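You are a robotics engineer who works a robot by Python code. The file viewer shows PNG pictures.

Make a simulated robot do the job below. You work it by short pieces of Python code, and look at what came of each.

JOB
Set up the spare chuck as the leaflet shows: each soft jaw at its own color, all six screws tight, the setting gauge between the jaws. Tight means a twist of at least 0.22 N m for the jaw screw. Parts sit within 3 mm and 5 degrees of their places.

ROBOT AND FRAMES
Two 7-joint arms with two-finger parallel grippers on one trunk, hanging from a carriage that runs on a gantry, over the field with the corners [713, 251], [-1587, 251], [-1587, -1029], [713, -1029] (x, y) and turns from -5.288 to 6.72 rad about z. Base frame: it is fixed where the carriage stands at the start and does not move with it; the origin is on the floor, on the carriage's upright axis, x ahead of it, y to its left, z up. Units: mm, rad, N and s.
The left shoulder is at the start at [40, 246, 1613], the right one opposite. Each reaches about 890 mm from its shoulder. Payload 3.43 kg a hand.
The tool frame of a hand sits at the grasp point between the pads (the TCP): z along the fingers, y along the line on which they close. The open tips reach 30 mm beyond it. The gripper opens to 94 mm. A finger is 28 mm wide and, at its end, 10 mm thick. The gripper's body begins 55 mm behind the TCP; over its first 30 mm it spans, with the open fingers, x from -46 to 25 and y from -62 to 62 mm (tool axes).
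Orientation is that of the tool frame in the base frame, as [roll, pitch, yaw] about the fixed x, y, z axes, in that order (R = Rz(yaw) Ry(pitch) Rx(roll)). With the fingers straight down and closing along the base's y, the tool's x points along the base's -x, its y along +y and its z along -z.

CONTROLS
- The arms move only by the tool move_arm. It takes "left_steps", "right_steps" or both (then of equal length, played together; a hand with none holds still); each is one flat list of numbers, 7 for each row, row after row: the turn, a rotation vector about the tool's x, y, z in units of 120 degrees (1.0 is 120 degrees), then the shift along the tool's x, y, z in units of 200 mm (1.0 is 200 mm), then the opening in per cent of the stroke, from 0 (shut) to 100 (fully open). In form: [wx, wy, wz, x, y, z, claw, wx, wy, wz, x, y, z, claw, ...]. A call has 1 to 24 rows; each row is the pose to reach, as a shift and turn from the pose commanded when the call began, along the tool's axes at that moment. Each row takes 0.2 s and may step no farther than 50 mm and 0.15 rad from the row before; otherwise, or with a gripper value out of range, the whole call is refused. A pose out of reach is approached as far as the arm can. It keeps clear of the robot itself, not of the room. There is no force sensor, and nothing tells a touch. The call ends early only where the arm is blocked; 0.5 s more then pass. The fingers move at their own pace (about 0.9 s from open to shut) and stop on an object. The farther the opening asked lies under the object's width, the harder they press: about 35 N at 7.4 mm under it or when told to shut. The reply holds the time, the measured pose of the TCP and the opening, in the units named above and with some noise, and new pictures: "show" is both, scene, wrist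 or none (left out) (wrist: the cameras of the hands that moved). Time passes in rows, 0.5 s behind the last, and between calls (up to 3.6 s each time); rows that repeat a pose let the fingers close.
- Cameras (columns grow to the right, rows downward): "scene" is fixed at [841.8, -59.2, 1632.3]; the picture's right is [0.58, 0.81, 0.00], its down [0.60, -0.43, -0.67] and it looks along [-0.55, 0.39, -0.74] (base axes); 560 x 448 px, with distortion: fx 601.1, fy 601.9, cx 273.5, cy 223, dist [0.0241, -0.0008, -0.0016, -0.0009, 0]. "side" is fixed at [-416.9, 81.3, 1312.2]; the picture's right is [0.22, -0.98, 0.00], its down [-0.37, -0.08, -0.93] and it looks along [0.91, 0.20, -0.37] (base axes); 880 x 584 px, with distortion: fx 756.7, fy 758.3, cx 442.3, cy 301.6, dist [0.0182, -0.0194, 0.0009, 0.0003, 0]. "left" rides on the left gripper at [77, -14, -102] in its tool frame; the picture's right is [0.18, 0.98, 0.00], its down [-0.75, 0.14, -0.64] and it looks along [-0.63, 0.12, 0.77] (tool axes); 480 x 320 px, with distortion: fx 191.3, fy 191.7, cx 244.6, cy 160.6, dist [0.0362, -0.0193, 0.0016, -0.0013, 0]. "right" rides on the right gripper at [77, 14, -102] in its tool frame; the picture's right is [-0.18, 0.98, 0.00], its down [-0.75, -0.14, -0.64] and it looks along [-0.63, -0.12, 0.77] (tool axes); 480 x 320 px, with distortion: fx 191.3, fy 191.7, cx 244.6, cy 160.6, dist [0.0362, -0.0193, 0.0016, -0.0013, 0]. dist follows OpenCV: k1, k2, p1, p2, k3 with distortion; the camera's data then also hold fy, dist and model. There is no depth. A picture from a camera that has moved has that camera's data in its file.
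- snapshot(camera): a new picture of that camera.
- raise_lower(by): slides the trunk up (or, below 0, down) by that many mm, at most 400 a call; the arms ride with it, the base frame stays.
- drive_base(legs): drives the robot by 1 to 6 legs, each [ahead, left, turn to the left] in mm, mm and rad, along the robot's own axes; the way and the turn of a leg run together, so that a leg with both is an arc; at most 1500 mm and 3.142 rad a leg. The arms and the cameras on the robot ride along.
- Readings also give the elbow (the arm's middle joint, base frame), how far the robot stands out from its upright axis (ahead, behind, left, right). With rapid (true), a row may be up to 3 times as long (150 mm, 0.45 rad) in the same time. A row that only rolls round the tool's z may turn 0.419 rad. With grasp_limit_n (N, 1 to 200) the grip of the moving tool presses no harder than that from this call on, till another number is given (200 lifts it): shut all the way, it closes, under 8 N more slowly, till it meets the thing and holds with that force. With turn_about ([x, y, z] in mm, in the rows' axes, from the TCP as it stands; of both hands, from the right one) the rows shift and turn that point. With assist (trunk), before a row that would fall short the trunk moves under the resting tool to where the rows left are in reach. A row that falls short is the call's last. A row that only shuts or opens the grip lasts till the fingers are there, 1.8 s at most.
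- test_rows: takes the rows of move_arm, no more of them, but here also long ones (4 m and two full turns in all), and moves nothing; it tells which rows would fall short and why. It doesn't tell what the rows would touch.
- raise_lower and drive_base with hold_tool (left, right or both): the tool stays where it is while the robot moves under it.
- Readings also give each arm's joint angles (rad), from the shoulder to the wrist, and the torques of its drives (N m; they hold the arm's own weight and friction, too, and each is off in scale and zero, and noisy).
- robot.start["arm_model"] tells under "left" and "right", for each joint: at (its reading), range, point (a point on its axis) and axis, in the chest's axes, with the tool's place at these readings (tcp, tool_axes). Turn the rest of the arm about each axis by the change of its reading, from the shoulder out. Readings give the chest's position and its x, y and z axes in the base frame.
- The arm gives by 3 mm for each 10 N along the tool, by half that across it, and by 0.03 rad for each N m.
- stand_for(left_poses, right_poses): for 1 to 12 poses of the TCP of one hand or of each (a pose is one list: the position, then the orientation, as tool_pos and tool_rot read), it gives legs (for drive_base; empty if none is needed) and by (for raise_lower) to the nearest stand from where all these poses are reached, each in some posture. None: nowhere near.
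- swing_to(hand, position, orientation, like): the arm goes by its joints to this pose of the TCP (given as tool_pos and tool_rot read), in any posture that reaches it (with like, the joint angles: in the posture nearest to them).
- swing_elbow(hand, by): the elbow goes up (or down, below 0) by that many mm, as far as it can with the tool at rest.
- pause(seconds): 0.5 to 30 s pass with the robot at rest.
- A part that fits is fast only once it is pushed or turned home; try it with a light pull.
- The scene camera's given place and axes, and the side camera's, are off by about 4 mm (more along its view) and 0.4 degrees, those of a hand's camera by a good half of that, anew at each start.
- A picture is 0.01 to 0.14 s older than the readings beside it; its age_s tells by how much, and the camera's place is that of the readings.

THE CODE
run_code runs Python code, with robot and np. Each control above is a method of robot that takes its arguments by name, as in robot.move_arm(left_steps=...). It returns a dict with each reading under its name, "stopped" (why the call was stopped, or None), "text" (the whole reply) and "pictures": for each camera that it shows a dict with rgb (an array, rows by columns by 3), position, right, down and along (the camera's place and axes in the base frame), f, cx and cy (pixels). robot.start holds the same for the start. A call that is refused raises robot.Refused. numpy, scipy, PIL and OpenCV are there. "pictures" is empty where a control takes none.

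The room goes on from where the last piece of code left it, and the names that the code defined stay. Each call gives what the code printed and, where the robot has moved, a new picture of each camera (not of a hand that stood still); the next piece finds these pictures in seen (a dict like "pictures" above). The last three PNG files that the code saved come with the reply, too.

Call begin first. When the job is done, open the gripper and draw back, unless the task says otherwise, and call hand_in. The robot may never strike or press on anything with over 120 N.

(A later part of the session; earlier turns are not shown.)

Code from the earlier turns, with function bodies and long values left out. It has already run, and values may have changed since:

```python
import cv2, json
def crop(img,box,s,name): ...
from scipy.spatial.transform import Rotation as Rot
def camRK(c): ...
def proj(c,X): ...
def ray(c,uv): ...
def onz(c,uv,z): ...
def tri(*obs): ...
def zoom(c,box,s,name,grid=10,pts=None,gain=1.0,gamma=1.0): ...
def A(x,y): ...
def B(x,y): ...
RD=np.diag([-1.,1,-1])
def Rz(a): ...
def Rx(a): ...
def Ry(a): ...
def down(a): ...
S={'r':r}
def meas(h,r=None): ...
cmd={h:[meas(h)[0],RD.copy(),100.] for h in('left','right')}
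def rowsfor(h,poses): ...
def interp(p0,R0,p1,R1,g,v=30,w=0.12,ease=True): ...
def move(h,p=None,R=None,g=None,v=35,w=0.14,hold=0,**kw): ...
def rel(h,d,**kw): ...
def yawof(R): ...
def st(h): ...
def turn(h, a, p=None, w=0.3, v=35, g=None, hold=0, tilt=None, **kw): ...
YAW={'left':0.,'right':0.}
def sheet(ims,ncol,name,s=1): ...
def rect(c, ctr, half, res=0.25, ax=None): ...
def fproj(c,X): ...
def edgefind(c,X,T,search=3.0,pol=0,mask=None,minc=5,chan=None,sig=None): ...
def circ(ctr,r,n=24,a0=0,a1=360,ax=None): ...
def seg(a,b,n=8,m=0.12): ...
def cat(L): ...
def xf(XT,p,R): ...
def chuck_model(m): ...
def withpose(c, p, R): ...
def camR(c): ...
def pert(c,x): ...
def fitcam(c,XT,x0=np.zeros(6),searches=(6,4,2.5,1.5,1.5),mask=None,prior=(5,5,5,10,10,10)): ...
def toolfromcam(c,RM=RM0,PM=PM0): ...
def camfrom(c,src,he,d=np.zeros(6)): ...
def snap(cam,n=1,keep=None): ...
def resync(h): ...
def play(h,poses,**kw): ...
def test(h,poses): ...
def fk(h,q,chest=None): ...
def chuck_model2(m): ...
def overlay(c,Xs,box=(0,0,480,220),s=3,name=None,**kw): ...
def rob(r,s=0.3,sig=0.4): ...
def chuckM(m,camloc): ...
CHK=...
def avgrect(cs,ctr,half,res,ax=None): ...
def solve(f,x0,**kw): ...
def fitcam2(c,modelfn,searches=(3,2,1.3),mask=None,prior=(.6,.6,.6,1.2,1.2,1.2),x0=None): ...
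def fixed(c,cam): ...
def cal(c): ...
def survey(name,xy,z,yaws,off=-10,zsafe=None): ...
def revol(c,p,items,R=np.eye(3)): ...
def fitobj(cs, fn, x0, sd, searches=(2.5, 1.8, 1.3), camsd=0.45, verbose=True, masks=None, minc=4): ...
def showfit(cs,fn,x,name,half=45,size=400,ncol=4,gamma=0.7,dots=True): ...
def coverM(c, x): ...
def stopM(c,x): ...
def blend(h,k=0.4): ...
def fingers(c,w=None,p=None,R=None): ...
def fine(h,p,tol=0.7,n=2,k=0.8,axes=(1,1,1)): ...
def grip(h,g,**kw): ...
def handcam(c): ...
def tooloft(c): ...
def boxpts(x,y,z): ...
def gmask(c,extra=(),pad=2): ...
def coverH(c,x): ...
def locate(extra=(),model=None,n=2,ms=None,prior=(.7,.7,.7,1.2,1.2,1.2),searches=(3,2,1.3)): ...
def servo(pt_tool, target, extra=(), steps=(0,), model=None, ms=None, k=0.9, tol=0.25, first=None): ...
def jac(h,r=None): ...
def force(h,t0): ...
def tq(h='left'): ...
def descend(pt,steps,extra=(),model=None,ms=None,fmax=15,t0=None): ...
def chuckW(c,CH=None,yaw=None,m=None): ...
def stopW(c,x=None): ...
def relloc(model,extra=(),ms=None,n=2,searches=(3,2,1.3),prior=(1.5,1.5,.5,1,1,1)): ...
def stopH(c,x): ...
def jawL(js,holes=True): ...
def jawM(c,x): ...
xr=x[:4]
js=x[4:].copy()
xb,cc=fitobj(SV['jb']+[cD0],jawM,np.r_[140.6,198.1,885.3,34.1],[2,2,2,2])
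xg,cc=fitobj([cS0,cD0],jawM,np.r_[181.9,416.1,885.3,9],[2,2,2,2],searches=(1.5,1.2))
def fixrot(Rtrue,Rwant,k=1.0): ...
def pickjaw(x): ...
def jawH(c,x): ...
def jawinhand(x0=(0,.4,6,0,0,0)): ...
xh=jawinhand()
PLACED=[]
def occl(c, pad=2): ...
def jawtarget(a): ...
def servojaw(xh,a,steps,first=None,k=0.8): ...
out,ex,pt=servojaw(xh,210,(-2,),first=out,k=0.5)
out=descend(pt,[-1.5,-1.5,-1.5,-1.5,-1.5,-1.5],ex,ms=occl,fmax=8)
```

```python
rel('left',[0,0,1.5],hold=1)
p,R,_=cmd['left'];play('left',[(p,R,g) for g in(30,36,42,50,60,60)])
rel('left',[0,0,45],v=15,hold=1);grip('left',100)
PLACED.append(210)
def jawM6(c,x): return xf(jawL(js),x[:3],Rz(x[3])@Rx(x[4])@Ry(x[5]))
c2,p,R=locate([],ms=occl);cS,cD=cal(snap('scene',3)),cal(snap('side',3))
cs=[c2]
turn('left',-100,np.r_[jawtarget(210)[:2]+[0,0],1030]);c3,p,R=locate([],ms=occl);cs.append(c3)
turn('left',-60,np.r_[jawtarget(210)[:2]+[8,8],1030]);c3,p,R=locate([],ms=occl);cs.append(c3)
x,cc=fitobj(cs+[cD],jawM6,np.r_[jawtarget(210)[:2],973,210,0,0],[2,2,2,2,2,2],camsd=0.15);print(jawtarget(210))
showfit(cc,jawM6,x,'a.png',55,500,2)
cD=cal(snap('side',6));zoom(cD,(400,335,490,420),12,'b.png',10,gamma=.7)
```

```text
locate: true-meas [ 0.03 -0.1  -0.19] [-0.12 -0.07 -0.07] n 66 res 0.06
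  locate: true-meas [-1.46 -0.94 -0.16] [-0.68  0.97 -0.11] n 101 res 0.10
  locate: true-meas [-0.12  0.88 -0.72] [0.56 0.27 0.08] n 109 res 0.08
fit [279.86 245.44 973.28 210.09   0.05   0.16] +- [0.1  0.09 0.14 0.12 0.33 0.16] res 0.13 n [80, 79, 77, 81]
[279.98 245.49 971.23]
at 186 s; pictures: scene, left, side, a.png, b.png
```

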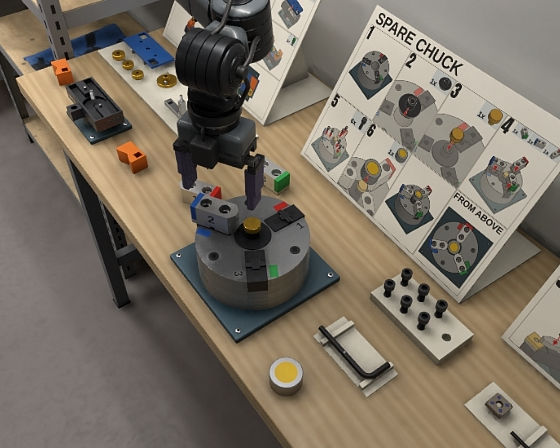

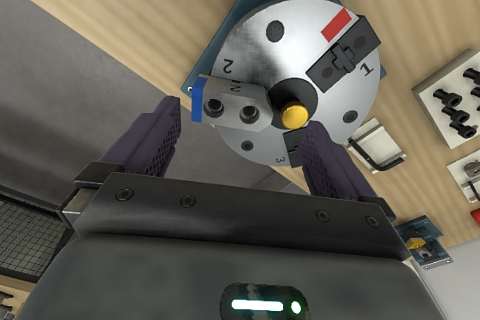

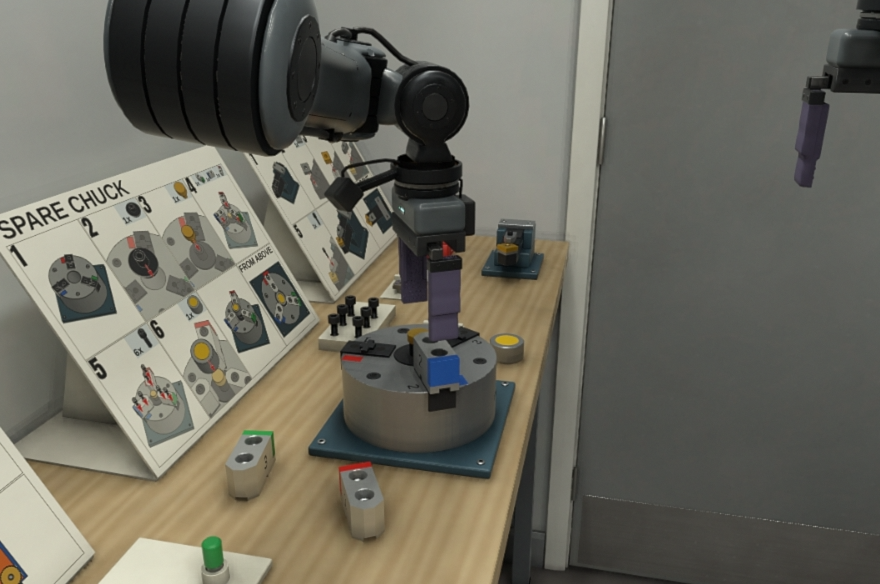

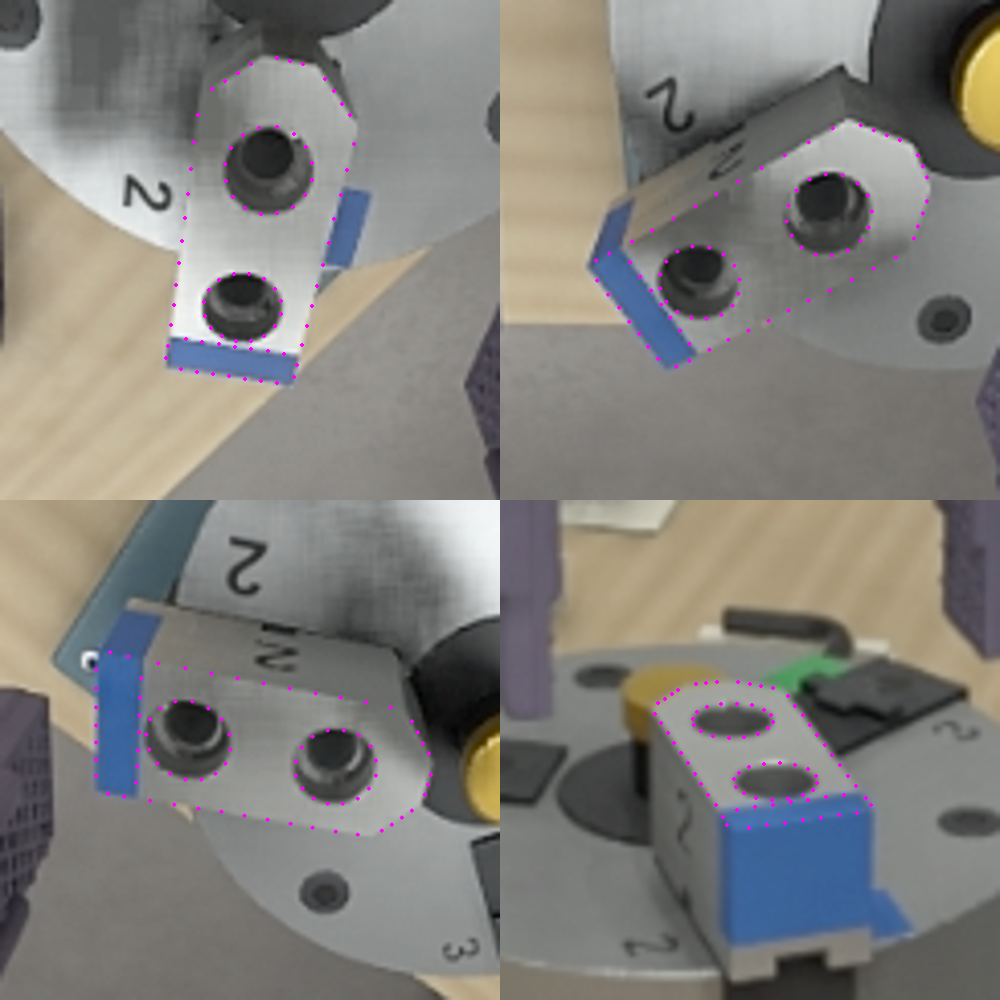

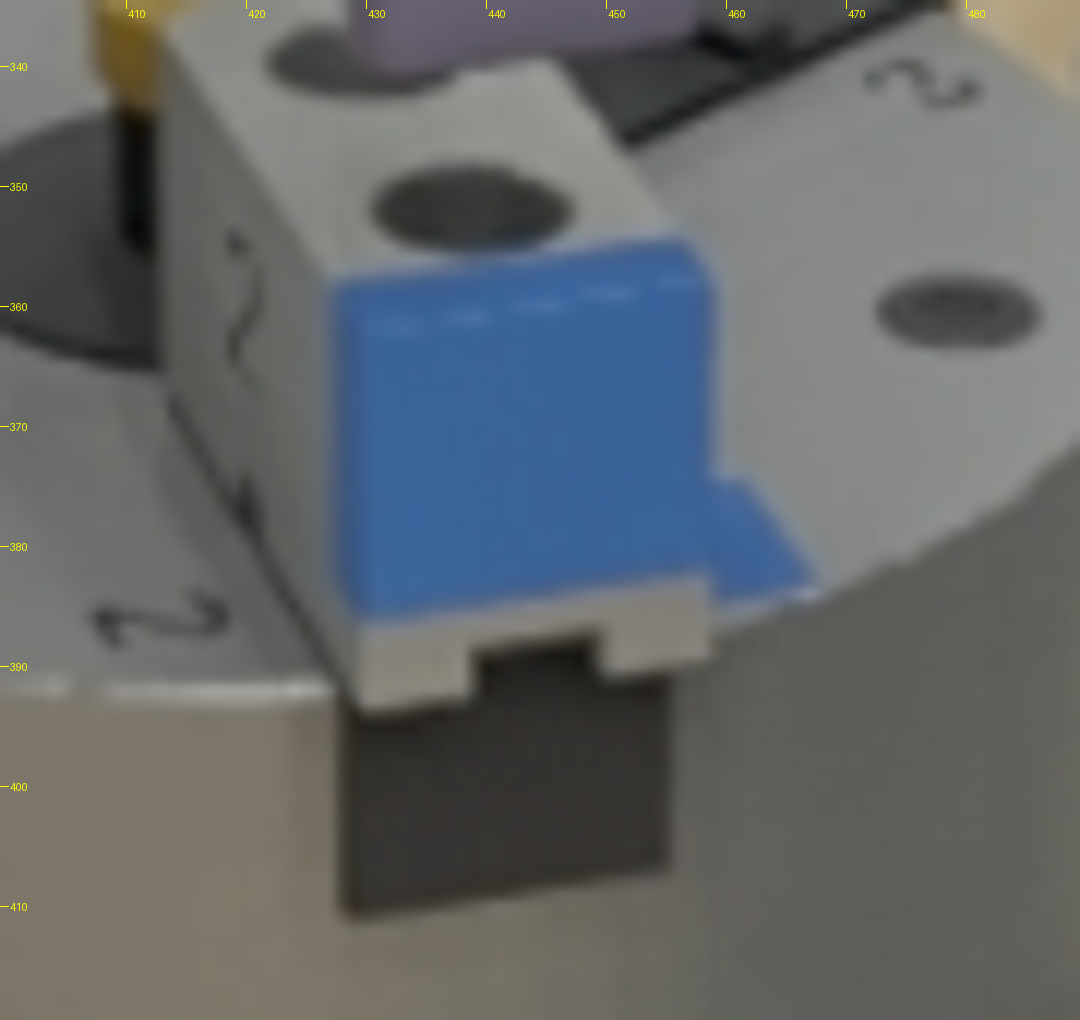

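```python
JP={210:x[:4].copy()}
def botM(c,y): return xf(cat([seg([35,-15,y[0]],[35,-6,y[0]],5,.2),seg([35,6,y[0]],[35,15,y[0]],5,.2)]),np.r_[x[:2],0],Rz(x[3]))
fitobj([cD],botM,[936.8],[3],camsd=0.05)
def grM(c,y): return xf(cat([seg([35,-4,y[0]],[35,4,y[0]],5,.2)]),np.r_[x[:2],0],Rz(x[3]))
fitobj([cD],grM,[940.5],[3],camsd=0.05,searches=(1.5,1.2))
def sideM(c,y): return xf(cat([seg([-25,-15.5,y[0]],[-5,-15.5,y[0]],8,.1),seg([6,-15.5,y[0]],[33,-15.5,y[0]],8,.1)]),np.r_[x[:2],0],Rz(x[3]))
ims=[]
for c in cc[1:3]:
    R=Rz(x[3]);im=rect(c,np.r_[x[:2],950]+R@[0,-15.5,0],(45,28),0.1,(-R[:,0],np.array([0,0,1.])))[0].copy()
    for z in(934.2,936.4,973.3): cv2.line(im,(0,int((978-z)*10)),(60,int((978-z)*10)),(255,255,0))
    ims.append(im)
sheet(ims,1,'c.png')
move('left',[200,270,1030]);turn('left',xr[3],np.r_[xr[:2],990])
out=pickjaw(xr);xh=jawinhand()
```

```text
fit [937.18] +- [0.17] res 0.07 n [10]
fit [941.76] +- [0.23] res 0.08 n [5]
left p [147.2 286.4 930.1] d [-1.73  0.26  0.1 ] erot(mrad) [-2.9  1.8  4. ] yaw 29.5 w 56.2 q [-0.668, 0.035, 0.117, 1.703, -0.202, -1.033, 0.618] tq [-2.89, 1.91, 0.71, 7.11, -0.12, 0.0, -0.14]
  locate: true-meas [0.94 0.31 0.05] [ 0.14 -0.44  0.08] n 80 res 0.12
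  locate: true-meas [-0.17  0.27  0.34] [ 0.19 -0.1   0.16] n 80 res 0.11
point [148.43 286.18 905.54] off [-0.5   0.04] true-cmd [-1.1   0.45  0.54] tilt [-4.41  0.75  4.21]
  locate: true-meas [1.14 0.03 0.72] [ 0.13 -0.53  0.09] n 79 res 0.11
point [149.95 286.86 893.42] off [1.01 0.73] true-cmd [-0.    1.11  0.42] tilt [-1.75 -0.44  4.13]
  locate: true-meas [ 0.13 -0.16 -0.62] [-0.16  0.11  0.23] n 81 res 0.11
point [148.72 285.84 885.28] off [-0.21 -0.3 ] true-cmd [-0.4   0.69  0.28] tilt [-4.76  0.97  4.27]
  locate: true-meas [-0.01  0.27 -0.89] [-0.08  0.19  0.16] n 80 res 0.10
point [149.58 285.07 881.81] off [ 0.64 -1.06] true-cmd [ 0.28 -0.31  0.81] tilt [-4.68  1.04  4.2 ]
left p [150.1 285.7 891.2] d [0.6  0.61 0.2 ] erot(mrad) [-1.9  4.7 -1. ] yaw 29.2 w 30.7 q [-0.597, 0.052, 0.082, 1.543, -0.157, -0.948, 0.599] tq [-2.08, 1.74, 0.67, 6.35, -0.05, 0.08, -0.14]
left p [148.  284.3 917.4] d [-1.5  -0.79  1.4 ] erot(mrad) [-3.8  3.6 -1. ] yaw 29.2 w 30.7 q [-0.646, 0.042, 0.099, 1.651, -0.18, -1.005, 0.606] tq [-1.98, 1.5, 0.53, 6.8, 0.02, 0.03, -0.13]
fit [ 0.37  0.22  6.66  0.08 -0.36  0.22] +- [0.23 0.09 0.42 0.28 0.39 0.2 ] res 0.14 n [61]
at 201 s; pictures: scene, left, side, c.png, a.png, b.png
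```

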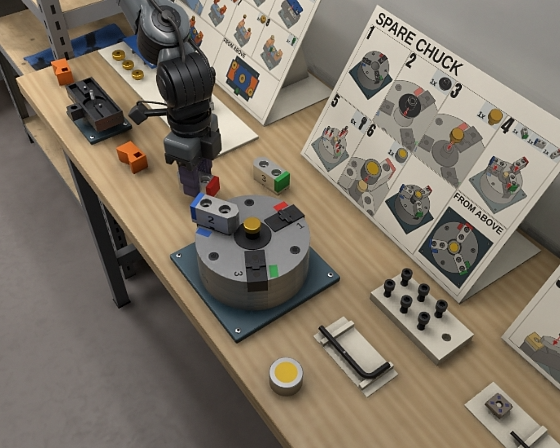

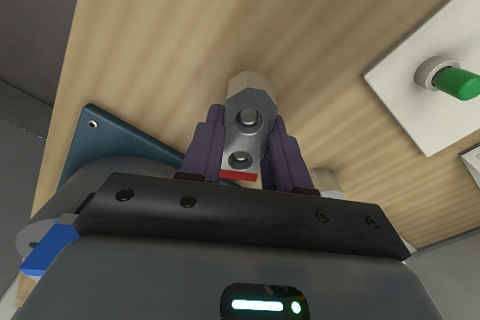

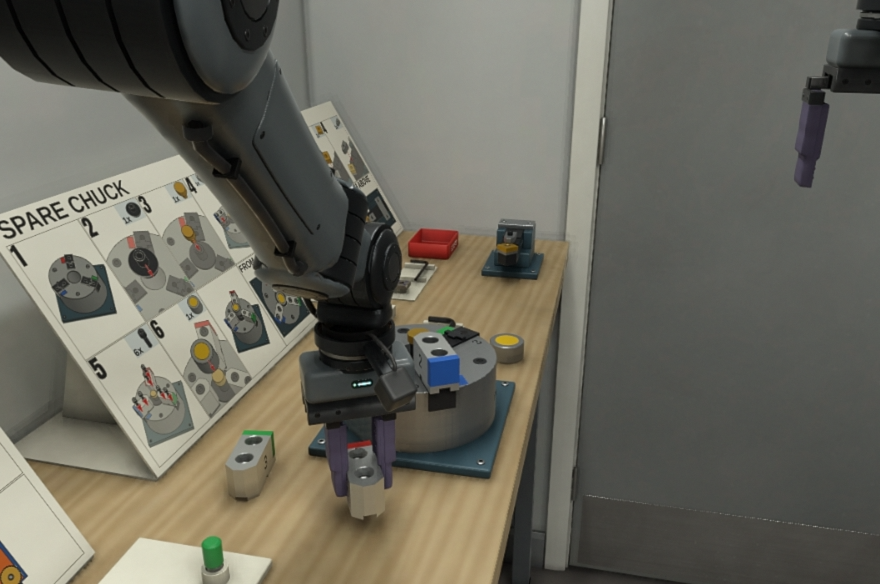

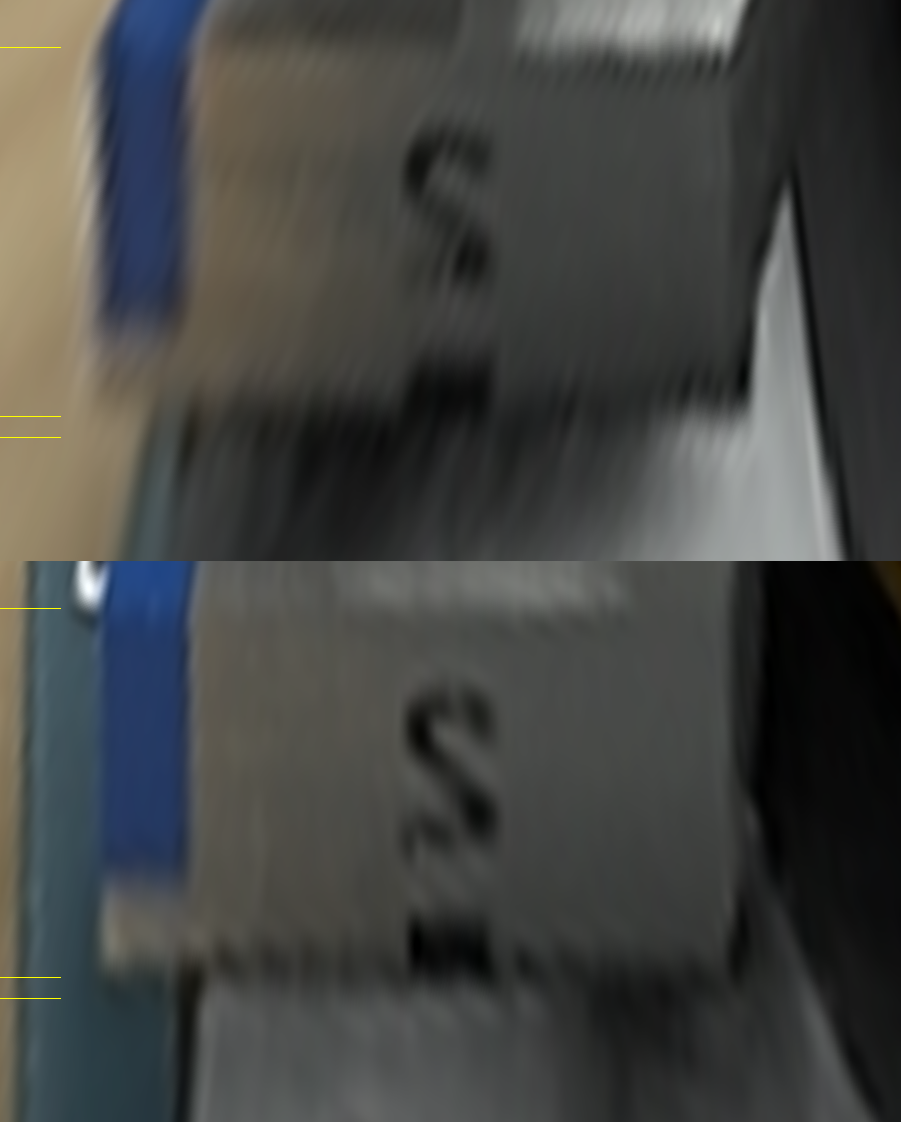

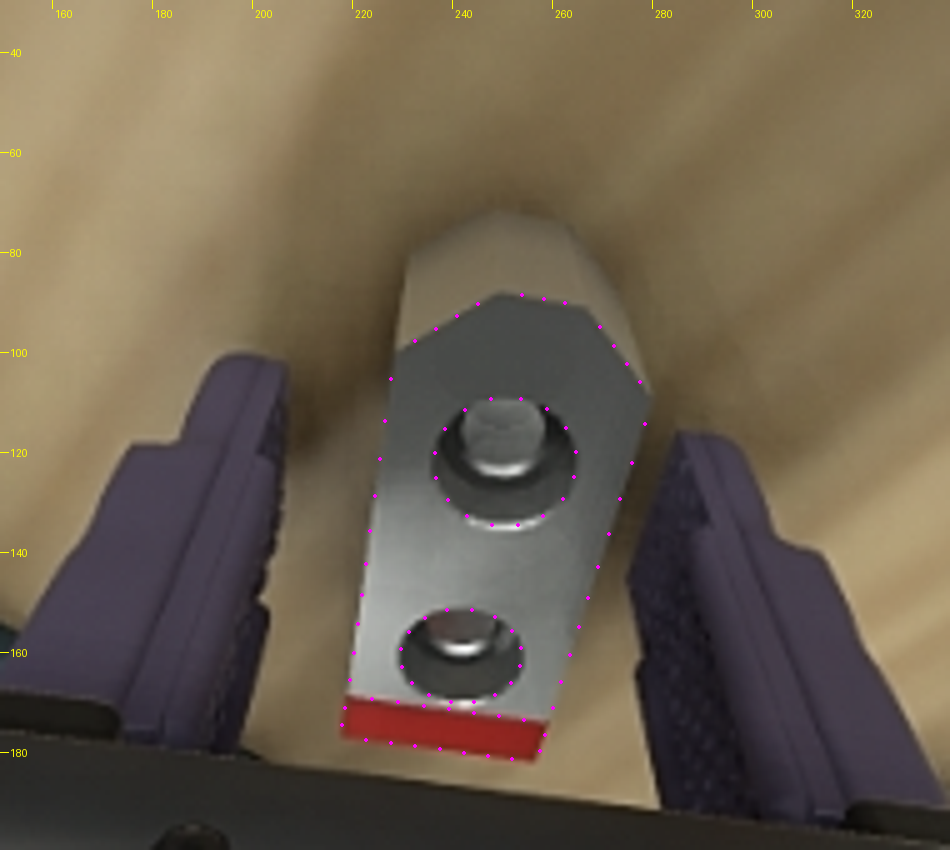

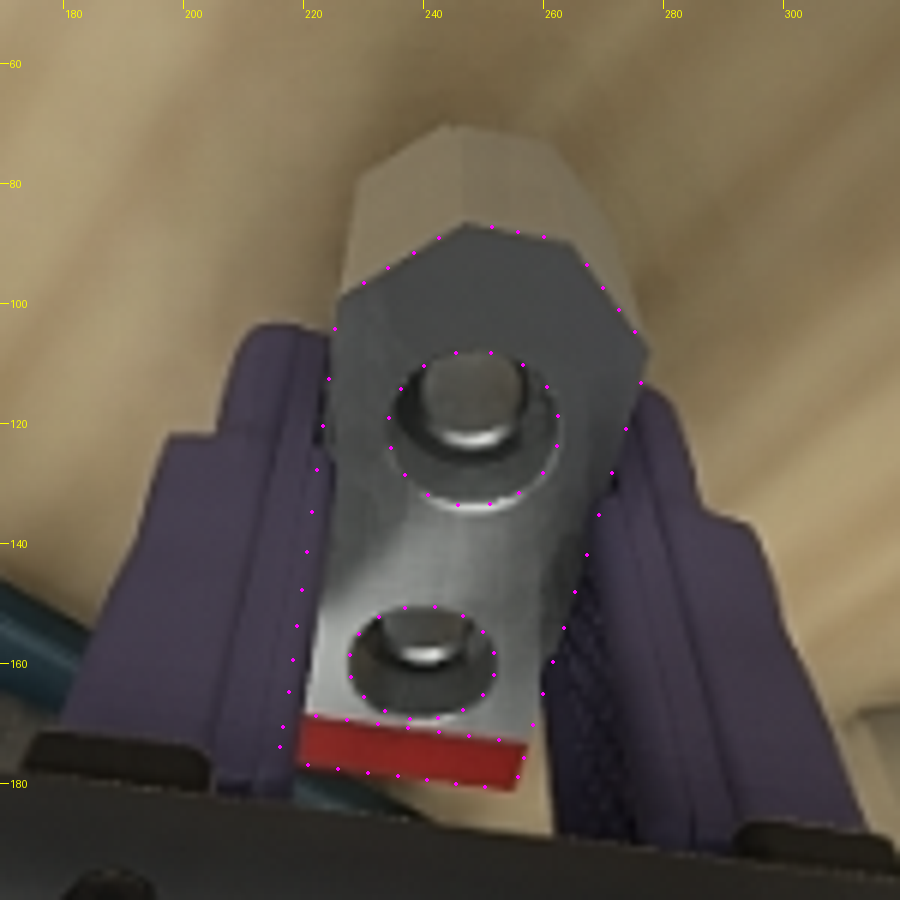

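```python
def placejaw(a,yaw):
    rel('left',[0,0,125],v=25)
    turn('left',yaw,np.r_[jawtarget(a)[:2],1040],w=.2)
    move('left',np.r_[jawtarget(a)[:2],1000],v=15,hold=1);st('left')
    out,ex,pt=servojaw(xh,a,(-6,-4,-3))
    for i in range(3):
        q=out[1]+out[2]@pt
        if np.abs(q[:2]-jawtarget(a)[:2]).max()<0.4: break
        out,ex,pt=servojaw(xh,a,(-0.7,),first=out,k=0.5)
    out=descend(pt,[-1.5]*9,ex,ms=occl,fmax=8)
    return out,ex,pt
out,ex,pt=placejaw(90,90)
```

```text
left p [332.7 337.  998.8] d [-0.11  0.01 -1.2 ] erot(mrad) [-1.  -1.6 -5.2] yaw 89.7 w 30.7 q [-0.211, -0.086, 0.29, 1.639, 0.119, -1.41, 1.147] tq [6.48, 2.43, -0.39, 8.91, -0.02, 0.09, -0.14]
  locate: true-meas [-0.32  0.33  0.03] [ 0.12 -0.1   0.29] n 54 res 0.09
  locate: true-meas [-0.1  -0.25  0.82] [-0.01  0.15 -0.65] n 55 res 0.13
bottom [333.12 336.96 951.56] off [ 0.31 -0.03] rot err mrad [-1.67  1.29  1.26] true-cmd [ 0.07  0.41 -0.78]
  locate: true-meas [-0.57 -0.17 -0.65] [-0.13  0.17 -0.3 ] n 53 res 0.11
bottom [331.75 337.54 947.59] off [-1.05  0.55] rot err mrad [-1.79  1.31  1.62] true-cmd [-1.    1.03 -0.75]
  locate: true-meas [ 0.88  0.06 -1.16] [-0.23 -0.73 -0.3 ] n 53 res 0.10
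bottom [332.74 336.56 945.08] off [-0.07 -0.42] rot err mrad [-1.89  0.41 -0.38] true-cmd [-0.85  0.56 -0.26]
  locate: true-meas [0.49 0.18 0.1 ] [ 0.   -0.22 -0.66] n 54 res 0.08
bottom [333.23 337.5  944.44] off [0.42 0.51] rot err mrad [-1.66  0.92  1.26] true-cmd [-0.37  1.31 -0.2 ]
  locate: true-meas [-0.34 -0.   -1.69] [-0.17 -0.09  0.18] n 55 res 0.10
bottom [333.12 337.14 943.54] off [0.32 0.15] rot err mrad [ 6.18 -2.1   0.11] true-cmd [-0.37  0.91 -0.39]
  locate: true-meas [ 1.54 -0.24  0.15] [-0.06 -1.05  0.08] n 53 res 0.11
point [333.04 337.47 941.78] true-cmd [-0.49  1.28 -0.65] F [-1.35  0.13  1.47] tilt [-1.22 -1.41 -0.4 ] t7 -0.14
  locate: true-meas [0.59 0.02 1.04] [ 0.06 -0.47  0.2 ] n 53 res 0.10
point [332.97 337.43 941.08] true-cmd [-0.53  1.24  0.14] F [-2.01  0.1   2.68] tilt [-1.1  -0.82 -0.28] t7 -0.16
  locate: true-meas [ 1.33 -0.29  0.35] [-0.1  -0.61 -0.66] n 52 res 0.09
point [332.81 337.31 939.39] true-cmd [-0.7   1.13 -0.05] F [-0.24  0.48  0.16] tilt [-1.26 -0.97  0.86] t7 -0.14
  locate: true-meas [ 0.53  0.18 -0.76] [-0.06 -0.48  0.16] n 52 res 0.09
point [333.21 337.44 937.78] true-cmd [-0.3   1.3  -0.16] F [-2.17 -1.04  3.27] tilt [-2.22 -0.83 -1.31] t7 -0.05
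  locate: true-meas [ 0.51  0.17 -0.76] [-0.04 -0.44  0.26] n 54 res 0.09
point [333.19 337.43 937.78] true-cmd [-0.31  1.28  1.34] F [-2.11 -0.7   5.54] tilt [-2.2  -0.8  -1.22] t7 -0.2
  locate: true-meas [ 0.52  0.17 -0.75] [-0.06 -0.37  0.14] n 51 res 0.08
point [333.19 337.44 937.78] true-cmd [-0.31  1.29  2.85] F [-2.96 -1.09  8.3 ] tilt [-2.22 -0.73 -1.34] t7 -0.24
at 214 s; pictures: scene, left, side
```

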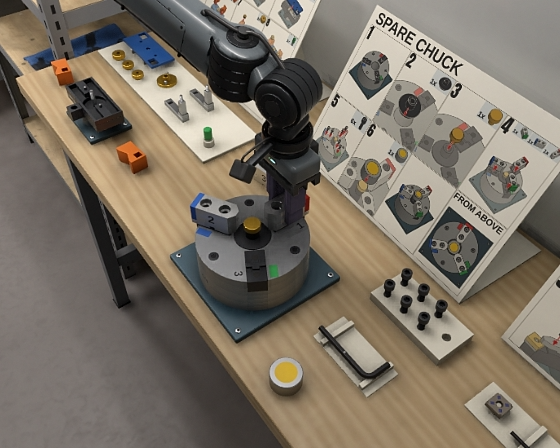

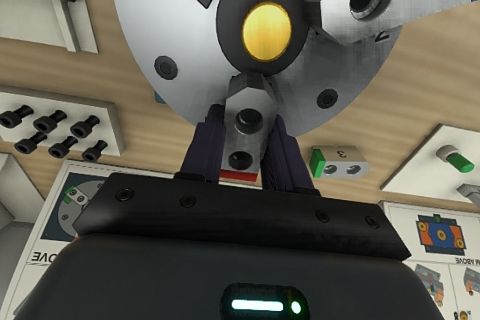

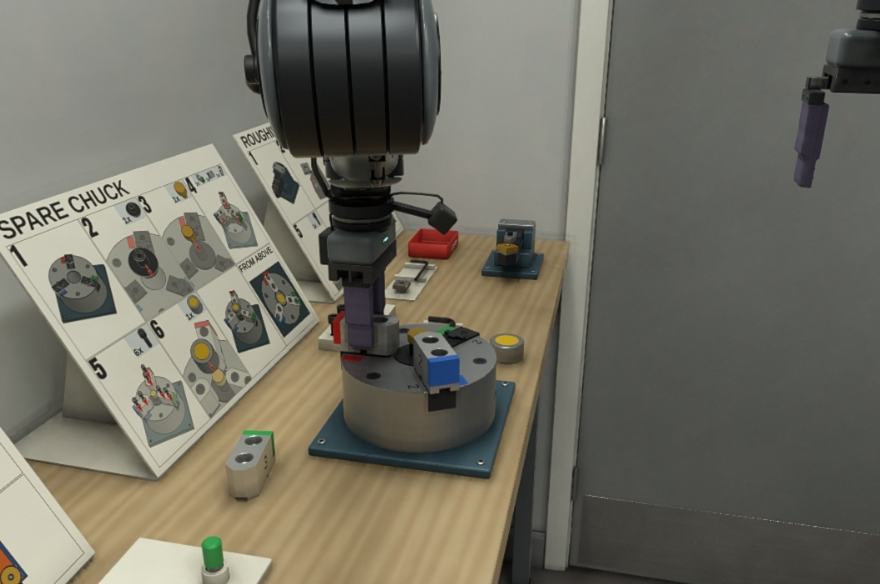

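```python
def releasejaw(a):
    rel('left',[0,0,1.5],hold=1)
    p,R,_=cmd['left'];play('left',[(p,R,g) for g in(30,36,42,50,60,60)])
    rel('left',[0,0,50],v=15,hold=1);grip('left',100)
    PLACED.append(a)
    c2,p,R=locate([],ms=occl);cS,cD=cal(snap('scene',3)),cal(snap('side',3))
    x,cc=fitobj([c2,cS,cD],jawM6,np.r_[jawtarget(a)[:2],973.2,a,0,0],[2,2,2,2,2,2],camsd=0.15,searches=(1.8,1.3));print(jawtarget(a));JP[a]=x[:4]
    showfit(cc,jawM6,x,'c.png',55,500,3)
releasejaw(90)
turn('left',xg[3],np.r_[xg[:2],1030]);rel('left',[0,0,-50])
out=pickjaw(xg);xh=jawinhand()
```

```text
locate: true-meas [ 0.07 -0.69 -0.04] [-0.41 -0.16  0.07] n 56 res 0.08
fit [333.1  337.06 973.24  90.14  -0.12   0.11] +- [0.13 0.13 0.15 0.17 0.42 0.19] res 0.10 n [81, 60, 55]
[332.81 336.99 971.23]
left p [181.2 416.9 930.2] d [-0.85  0.57  0.2 ] erot(mrad) [-3.7  6.5 -1.1] yaw 9.3 w 56.2 q [-0.464, 0.04, 0.532, 1.532, -0.576, -1.079, 0.209] tq [-0.8, 5.41, 2.05, 7.22, -0.14, 0.05, -0.12]
  locate: true-meas [ 1.05 -0.64  0.42] [-0.2  -0.53 -0.35] n 80 res 0.12
  locate: true-meas [ 0.95 -0.38 -0.53] [-0.2  -0.12 -0.49] n 77 res 0.11
point [182.12 417.68 905.77] off [0.07 1.35] true-cmd [0.2  1.22 0.77] tilt [-3.89  6.37 -1.58]
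  locate: true-meas [ 0.54 -0.3   0.69] [-0.02 -0.47 -0.31] n 79 res 0.14
point [182.22 416.36 893.19] off [0.17 0.03] true-cmd [0.29 0.97 0.19] tilt [-3.71  6.02 -1.4 ]
  locate: true-meas [0.91 0.42 0.05] [ 0.14 -0.31 -0.15] n 79 res 0.10
point [181.79 416.28 885.25] off [-0.26 -0.06] true-cmd [-0.    0.89  0.25] tilt [-3.55  6.18 -1.24]
  locate: true-meas [-0.29  0.04 -0.38] [-0.01  0.2  -0.21] n 79 res 0.14
point [181.79 416.12 881.42] off [-0.27 -0.21] true-cmd [-0.22  0.71  0.42] tilt [-1.56  6.02 -2.31]
left p [182.2 415.9 891.9] d [0.07 0.87 0.9 ] erot(mrad) [-4.7  0.2 -0.1] yaw 9.3 w 31.0 q [-0.424, 0.089, 0.459, 1.37, -0.473, -0.969, 0.168] tq [0.0, 6.09, 1.88, 6.57, 0.04, 0.09, -0.15]
left p [182.1 415.2 916. ] d [-0.03  0.17  0.  ] erot(mrad) [-6.7 -0.1 -0.1] yaw 9.3 w 31.0 q [-0.454, 0.059, 0.501, 1.477, -0.536, -1.033, 0.197] tq [0.36, 6.17, 2.06, 6.91, -0.04, 0.05, -0.14]
fit [-0.08  0.21  5.97  0.01 -0.25  0.19] +- [0.24 0.1  0.43 0.28 0.39 0.19] res 0.12 n [61]
at 234 s; pictures: scene, left, side, c.png, a.png, b.png
```

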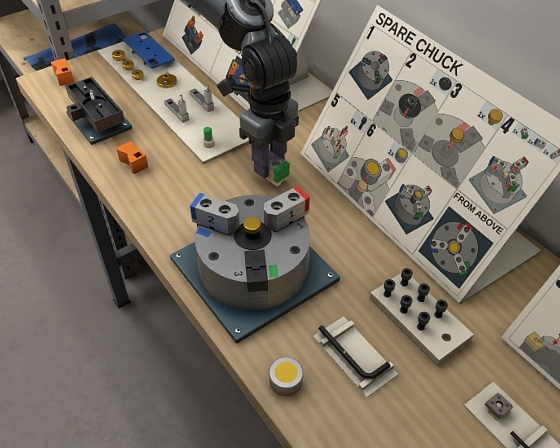

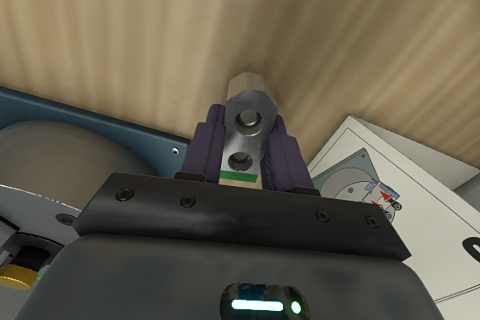

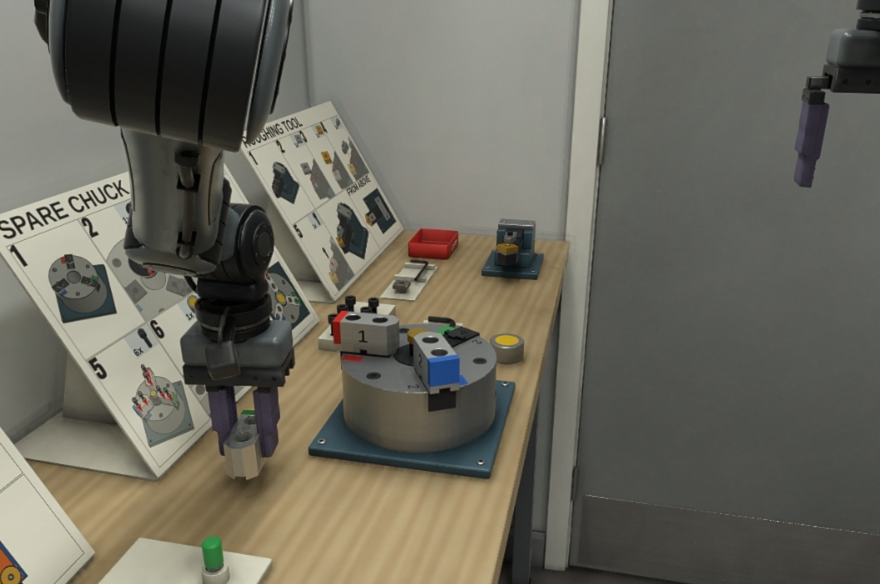

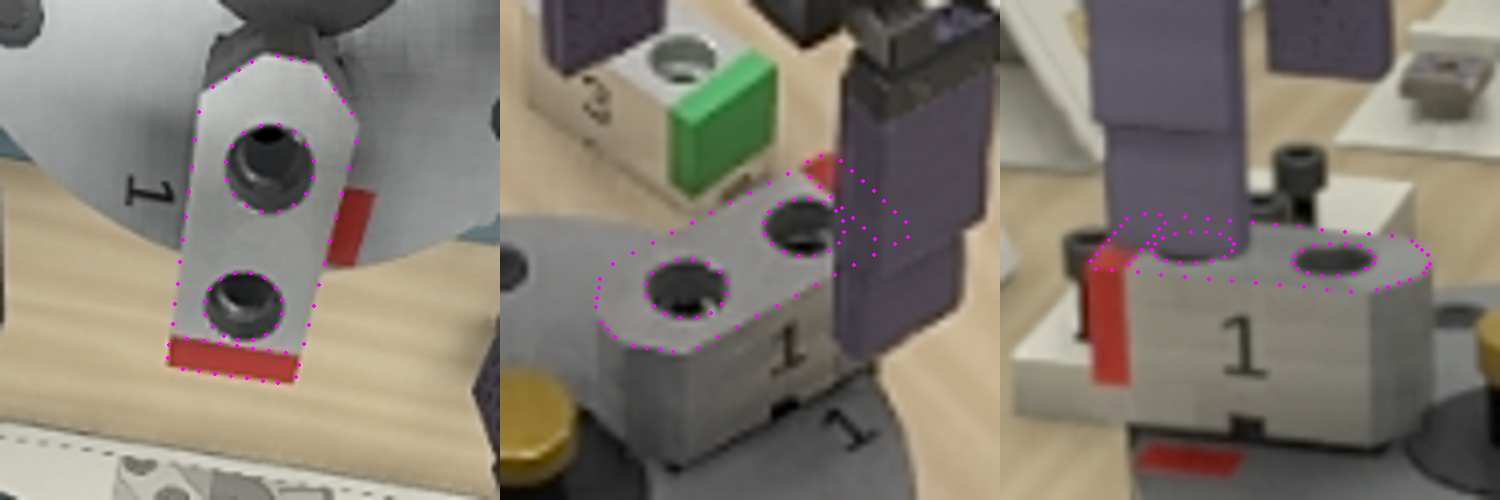

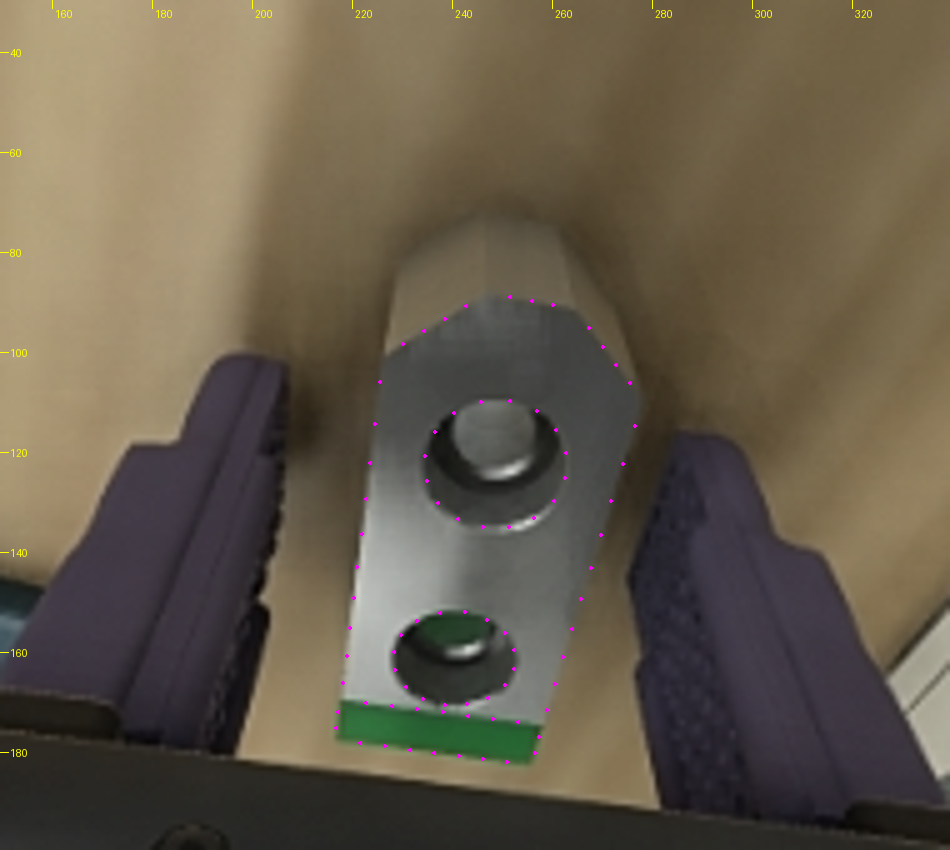

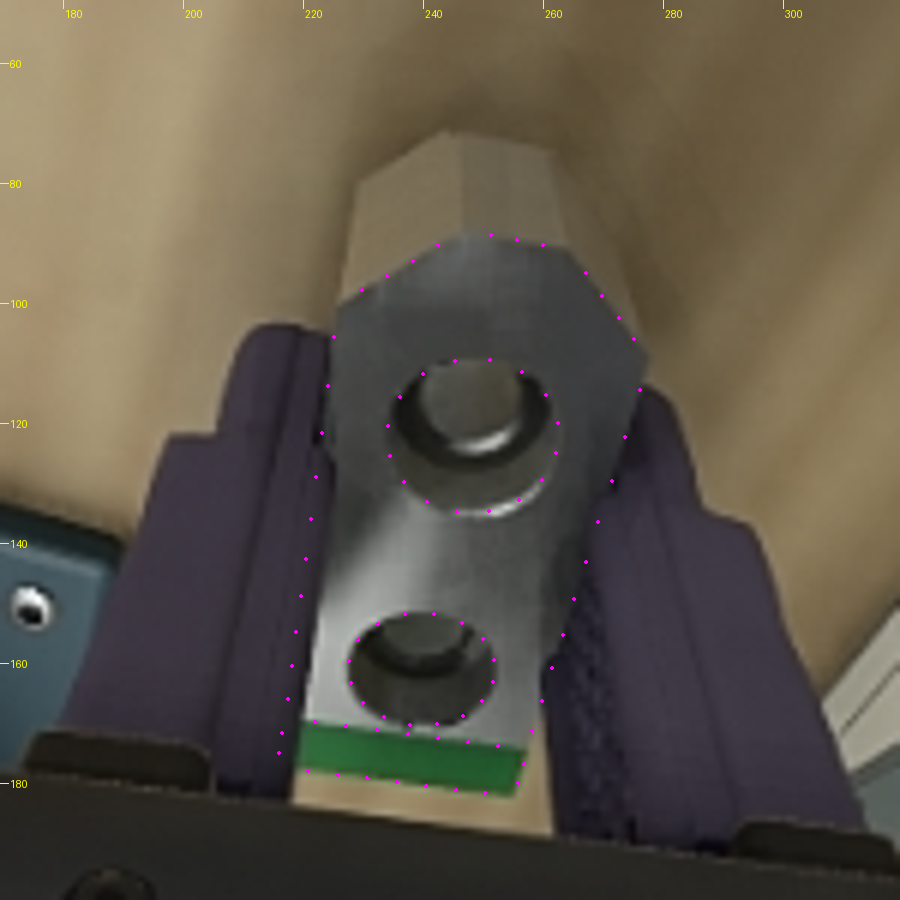

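```python
def occl(c,pad=2):
    m=np.zeros((320,480),np.uint8)
    Ls=[np.vstack([circ([332.7,276,962],13.5,12)[0],circ([332.7,276,936],13,12)[0]])]
    for a in PLACED: Ls.append(boxpts((24,96.5),(-15.8,15.8),(2,39.5))@Rz(a).T+CHK[0])
    for X in Ls:
        R_,K=camRK(c);Xc=(X-c['position'])@R_.T;z=np.maximum(Xc[:,2],5)
        uv=fproj(c,X);bad=(uv<-900).any(1)
        uv[bad]=np.c_[c['f']*Xc[:,0]/z+c['cx'],c['fy']*Xc[:,1]/z+c['cy']][bad]
        cv2.fillConvexPoly(m,cv2.convexHull(np.round(uv).astype(np.int32)),1)
    return cv2.dilate(m,np.ones((2*pad+1,2*pad+1),np.uint8))>0
out,ex,pt=placejaw(330,-30)
overlay(out[0],chuckW(out[0])[0],(100,0,400,200),4,'a.png',gamma=.7)
```

```text
left p [384.  246.1 999.4] d [-1.63  0.61 -0.6 ] erot(mrad) [-7.3 -1.5  2. ] yaw -29.9 w 31.0 q [0.269, 0.564, -0.672, 1.401, -1.15, -0.894, 1.171] tq [12.58, 6.54, 5.16, 6.05, -0.15, 0.18, -0.17]
  locate: true-meas [-0.21  0.12  0.62] [ 0.18 -0.12 -0.57] n 46 res 0.10
  locate: true-meas [ 0.56  0.51 -0.84] [ 0.2  -0.13  0.1 ] n 46 res 0.12
bottom [385.49 245.68 952.7 ] off [-0.14  0.2 ] rot err mrad [ 0.56 -4.25 -3.26] true-cmd [-1.82  0.73 -0.34]
  locate: true-meas [-1.25 -0.1  -0.55] [-0.17  0.68  0.1 ] n 45 res 0.10
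bottom [386.09 246.32 949.38] off [0.45 0.83] rot err mrad [-0.82  5.21 -2.23] true-cmd [-1.09  1.56  0.35]
  locate: true-meas [-0.58  0.12  0.08] [-0.1   0.23  0.24] n 46 res 0.10
bottom [386.32 244.62 946.52] off [ 0.69 -0.87] rot err mrad [ 0.99  3.76 -2.11] true-cmd [-0.38  0.48  0.48]
  locate: true-meas [ 0.55 -0.26  0.15] [ 0.05 -0.4  -0.82] n 45 res 0.14
bottom [385.66 245.04 945.78] off [ 0.03 -0.45] rot err mrad [ 1.04 -1.42  4.82] true-cmd [-0.84  0.44  0.45]
  locate: true-meas [ 0.58 -0.25  0.12] [ 0.09 -0.47 -0.86] n 45 res 0.14
bottom [385.4  245.14 945.25] off [-0.24 -0.34] rot err mrad [ 1.08 -1.49  4.78] true-cmd [-1.12  0.3   0.62]
  locate: true-meas [-0.5  -0.51 -0.13] [-0.08  0.04 -0.93] n 44 res 0.11
point [385.09 245.18 942.4 ] true-cmd [-1.41  0.34 -0.73] F [-0.27  0.09 -0.58] tilt [-3.51  0.33  3.5 ] t7 -0.17
  locate: true-meas [0.01 0.19 0.2 ] [ 0.22 -0.24 -0.74] n 44 res 0.10
point [384.82 245.1  941.23] true-cmd [-1.69  0.25 -0.4 ] F [-0.19  0.11 -0.06] tilt [-3.21  0.06  3.69] t7 -0.16
  locate: true-meas [0.04 0.11 0.29] [ 0.09 -0.24 -0.63] n 45 res 0.10
point [384.88 245.18 940.82] true-cmd [-1.66  0.27  0.69] F [-0.89  0.59  2.01] tilt [-1.6  -0.94  3.79] t7 -0.18
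  locate: true-meas [-0.29 -0.93  0.28] [-0.31 -0.13 -0.97] n 46 res 0.12
point [385.12 245.38 939.31] true-cmd [-1.49  0.52  0.68] F [ 2.1  -0.61 -2.19] tilt [-2.99 -2.57  3.45] t7 -0.15
  locate: true-meas [ 0.62 -1.4  -0.39] [-0.54 -0.38 -0.87] n 44 res 0.10
point [385.13 245.38 938.25] true-cmd [-1.38  0.56  1.11] F [-0.87  0.12  1.99] tilt [-3.97 -0.08  3.56] t7 -0.13
  locate: true-meas [ 0.64 -1.34 -0.4 ] [-0.49 -0.45 -1.02] n 45 res 0.14
point [385.13 245.4  938.23] true-cmd [-1.27  0.62  2.6 ] F [-1.69  0.02  4.72] tilt [-4.83  2.66  3.42] t7 -0.08
  locate: true-meas [ 0.67 -1.43 -0.34] [-0.47 -0.5  -1.18] n 45 res 0.14
point [385.17 245.41 938.19] true-cmd [-1.23  0.62  4.06] F [-2.   -0.65  8.11] tilt [-4.81  2.61  3.26] t7 -0.18
at 249 s; pictures: scene, left, side, a.png
```

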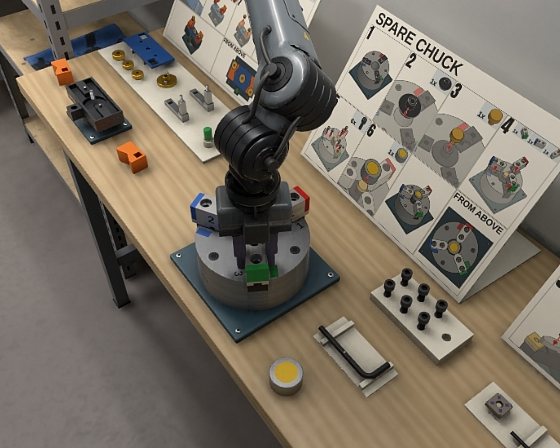

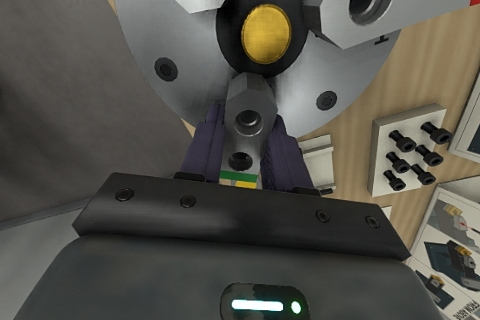

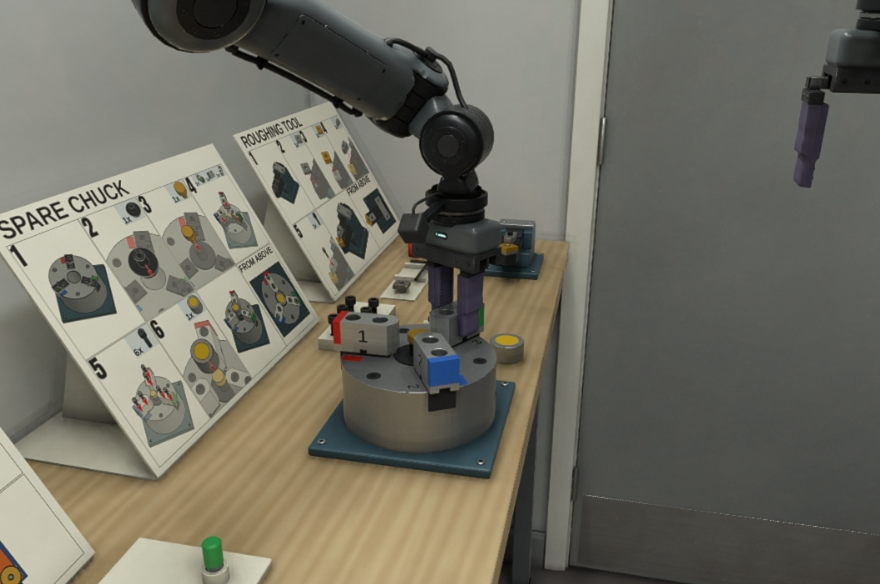

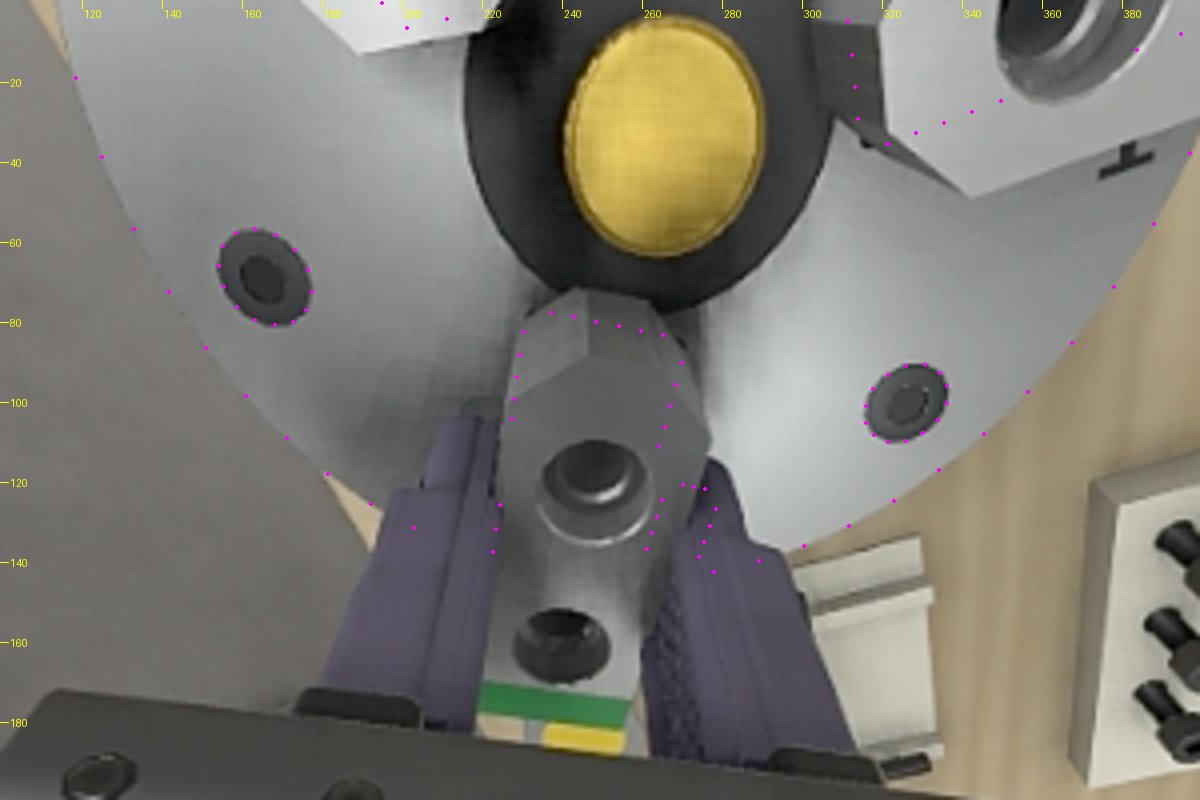

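```python
releasejaw(330)
turn('left',30,[340,290,1060])
def drive(dx,dy,dz=0):
    p0={h:meas(h)[0] for h in cmd}
    hd=S['r']['robot x, y, heading'][2];d=Rz(-np.degrees(hd))@[dx,dy,0]
    if dx or dy: 
        r=robot.drive_base(legs=[[float(d[0]),float(d[1]),0.]]);S['r']=r
        if r['stopped']: print(r['stopped'])
    if dz: r=robot.raise_lower(by=dz);S['r']=r
    for h in cmd: cmd[h][0]=cmd[h][0]+meas(h)[0]-p0[h]
    print(r['robot x, y, heading'],r['chest position'],r['trunk travel left (down, up)'])
drive(140,40,-30);st('left');st('right')
```

```text
locate: true-meas [ 1.47 -0.63  0.29] [-0.18 -0.9  -0.57] n 54 res 0.08
fit [385.14 245.44 973.28 330.41  -0.22   0.14] +- [0.13 0.11 0.14 0.17 0.36 0.16] res 0.13 n [79, 80, 81]
[385.63 245.49 971.23]
[139.2, 40.7, 0.003] [142.0, 41.2, 1583.7] [-736.0, 45.0]
left p [ 482.6  331.8 1030.1] d [-1.3  0.  -0.6] erot(mrad) [-10.    0.7  -8.5] yaw 29.8 w 93.4 q [0.274, 0.829, -0.763, 1.717, -1.302, -0.747, 2.527] tq [10.17, 8.66, 5.44, 4.89, 0.03, 0.09, -0.18]
right p [ 472.5 -105.3 1152. ] d [0.3 0.5 0.2] erot(mrad) [-2.   0.  -1.2] yaw -0.0 w 93.7 q [-0.211, 0.045, -0.3, 2.138, -0.058, -1.923, 0.358] tq [4.93, -1.7, -0.79, 7.79, -0.01, 0.04, 0.03]
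at 259 s; pictures: scene, right, left, side, c.png
```

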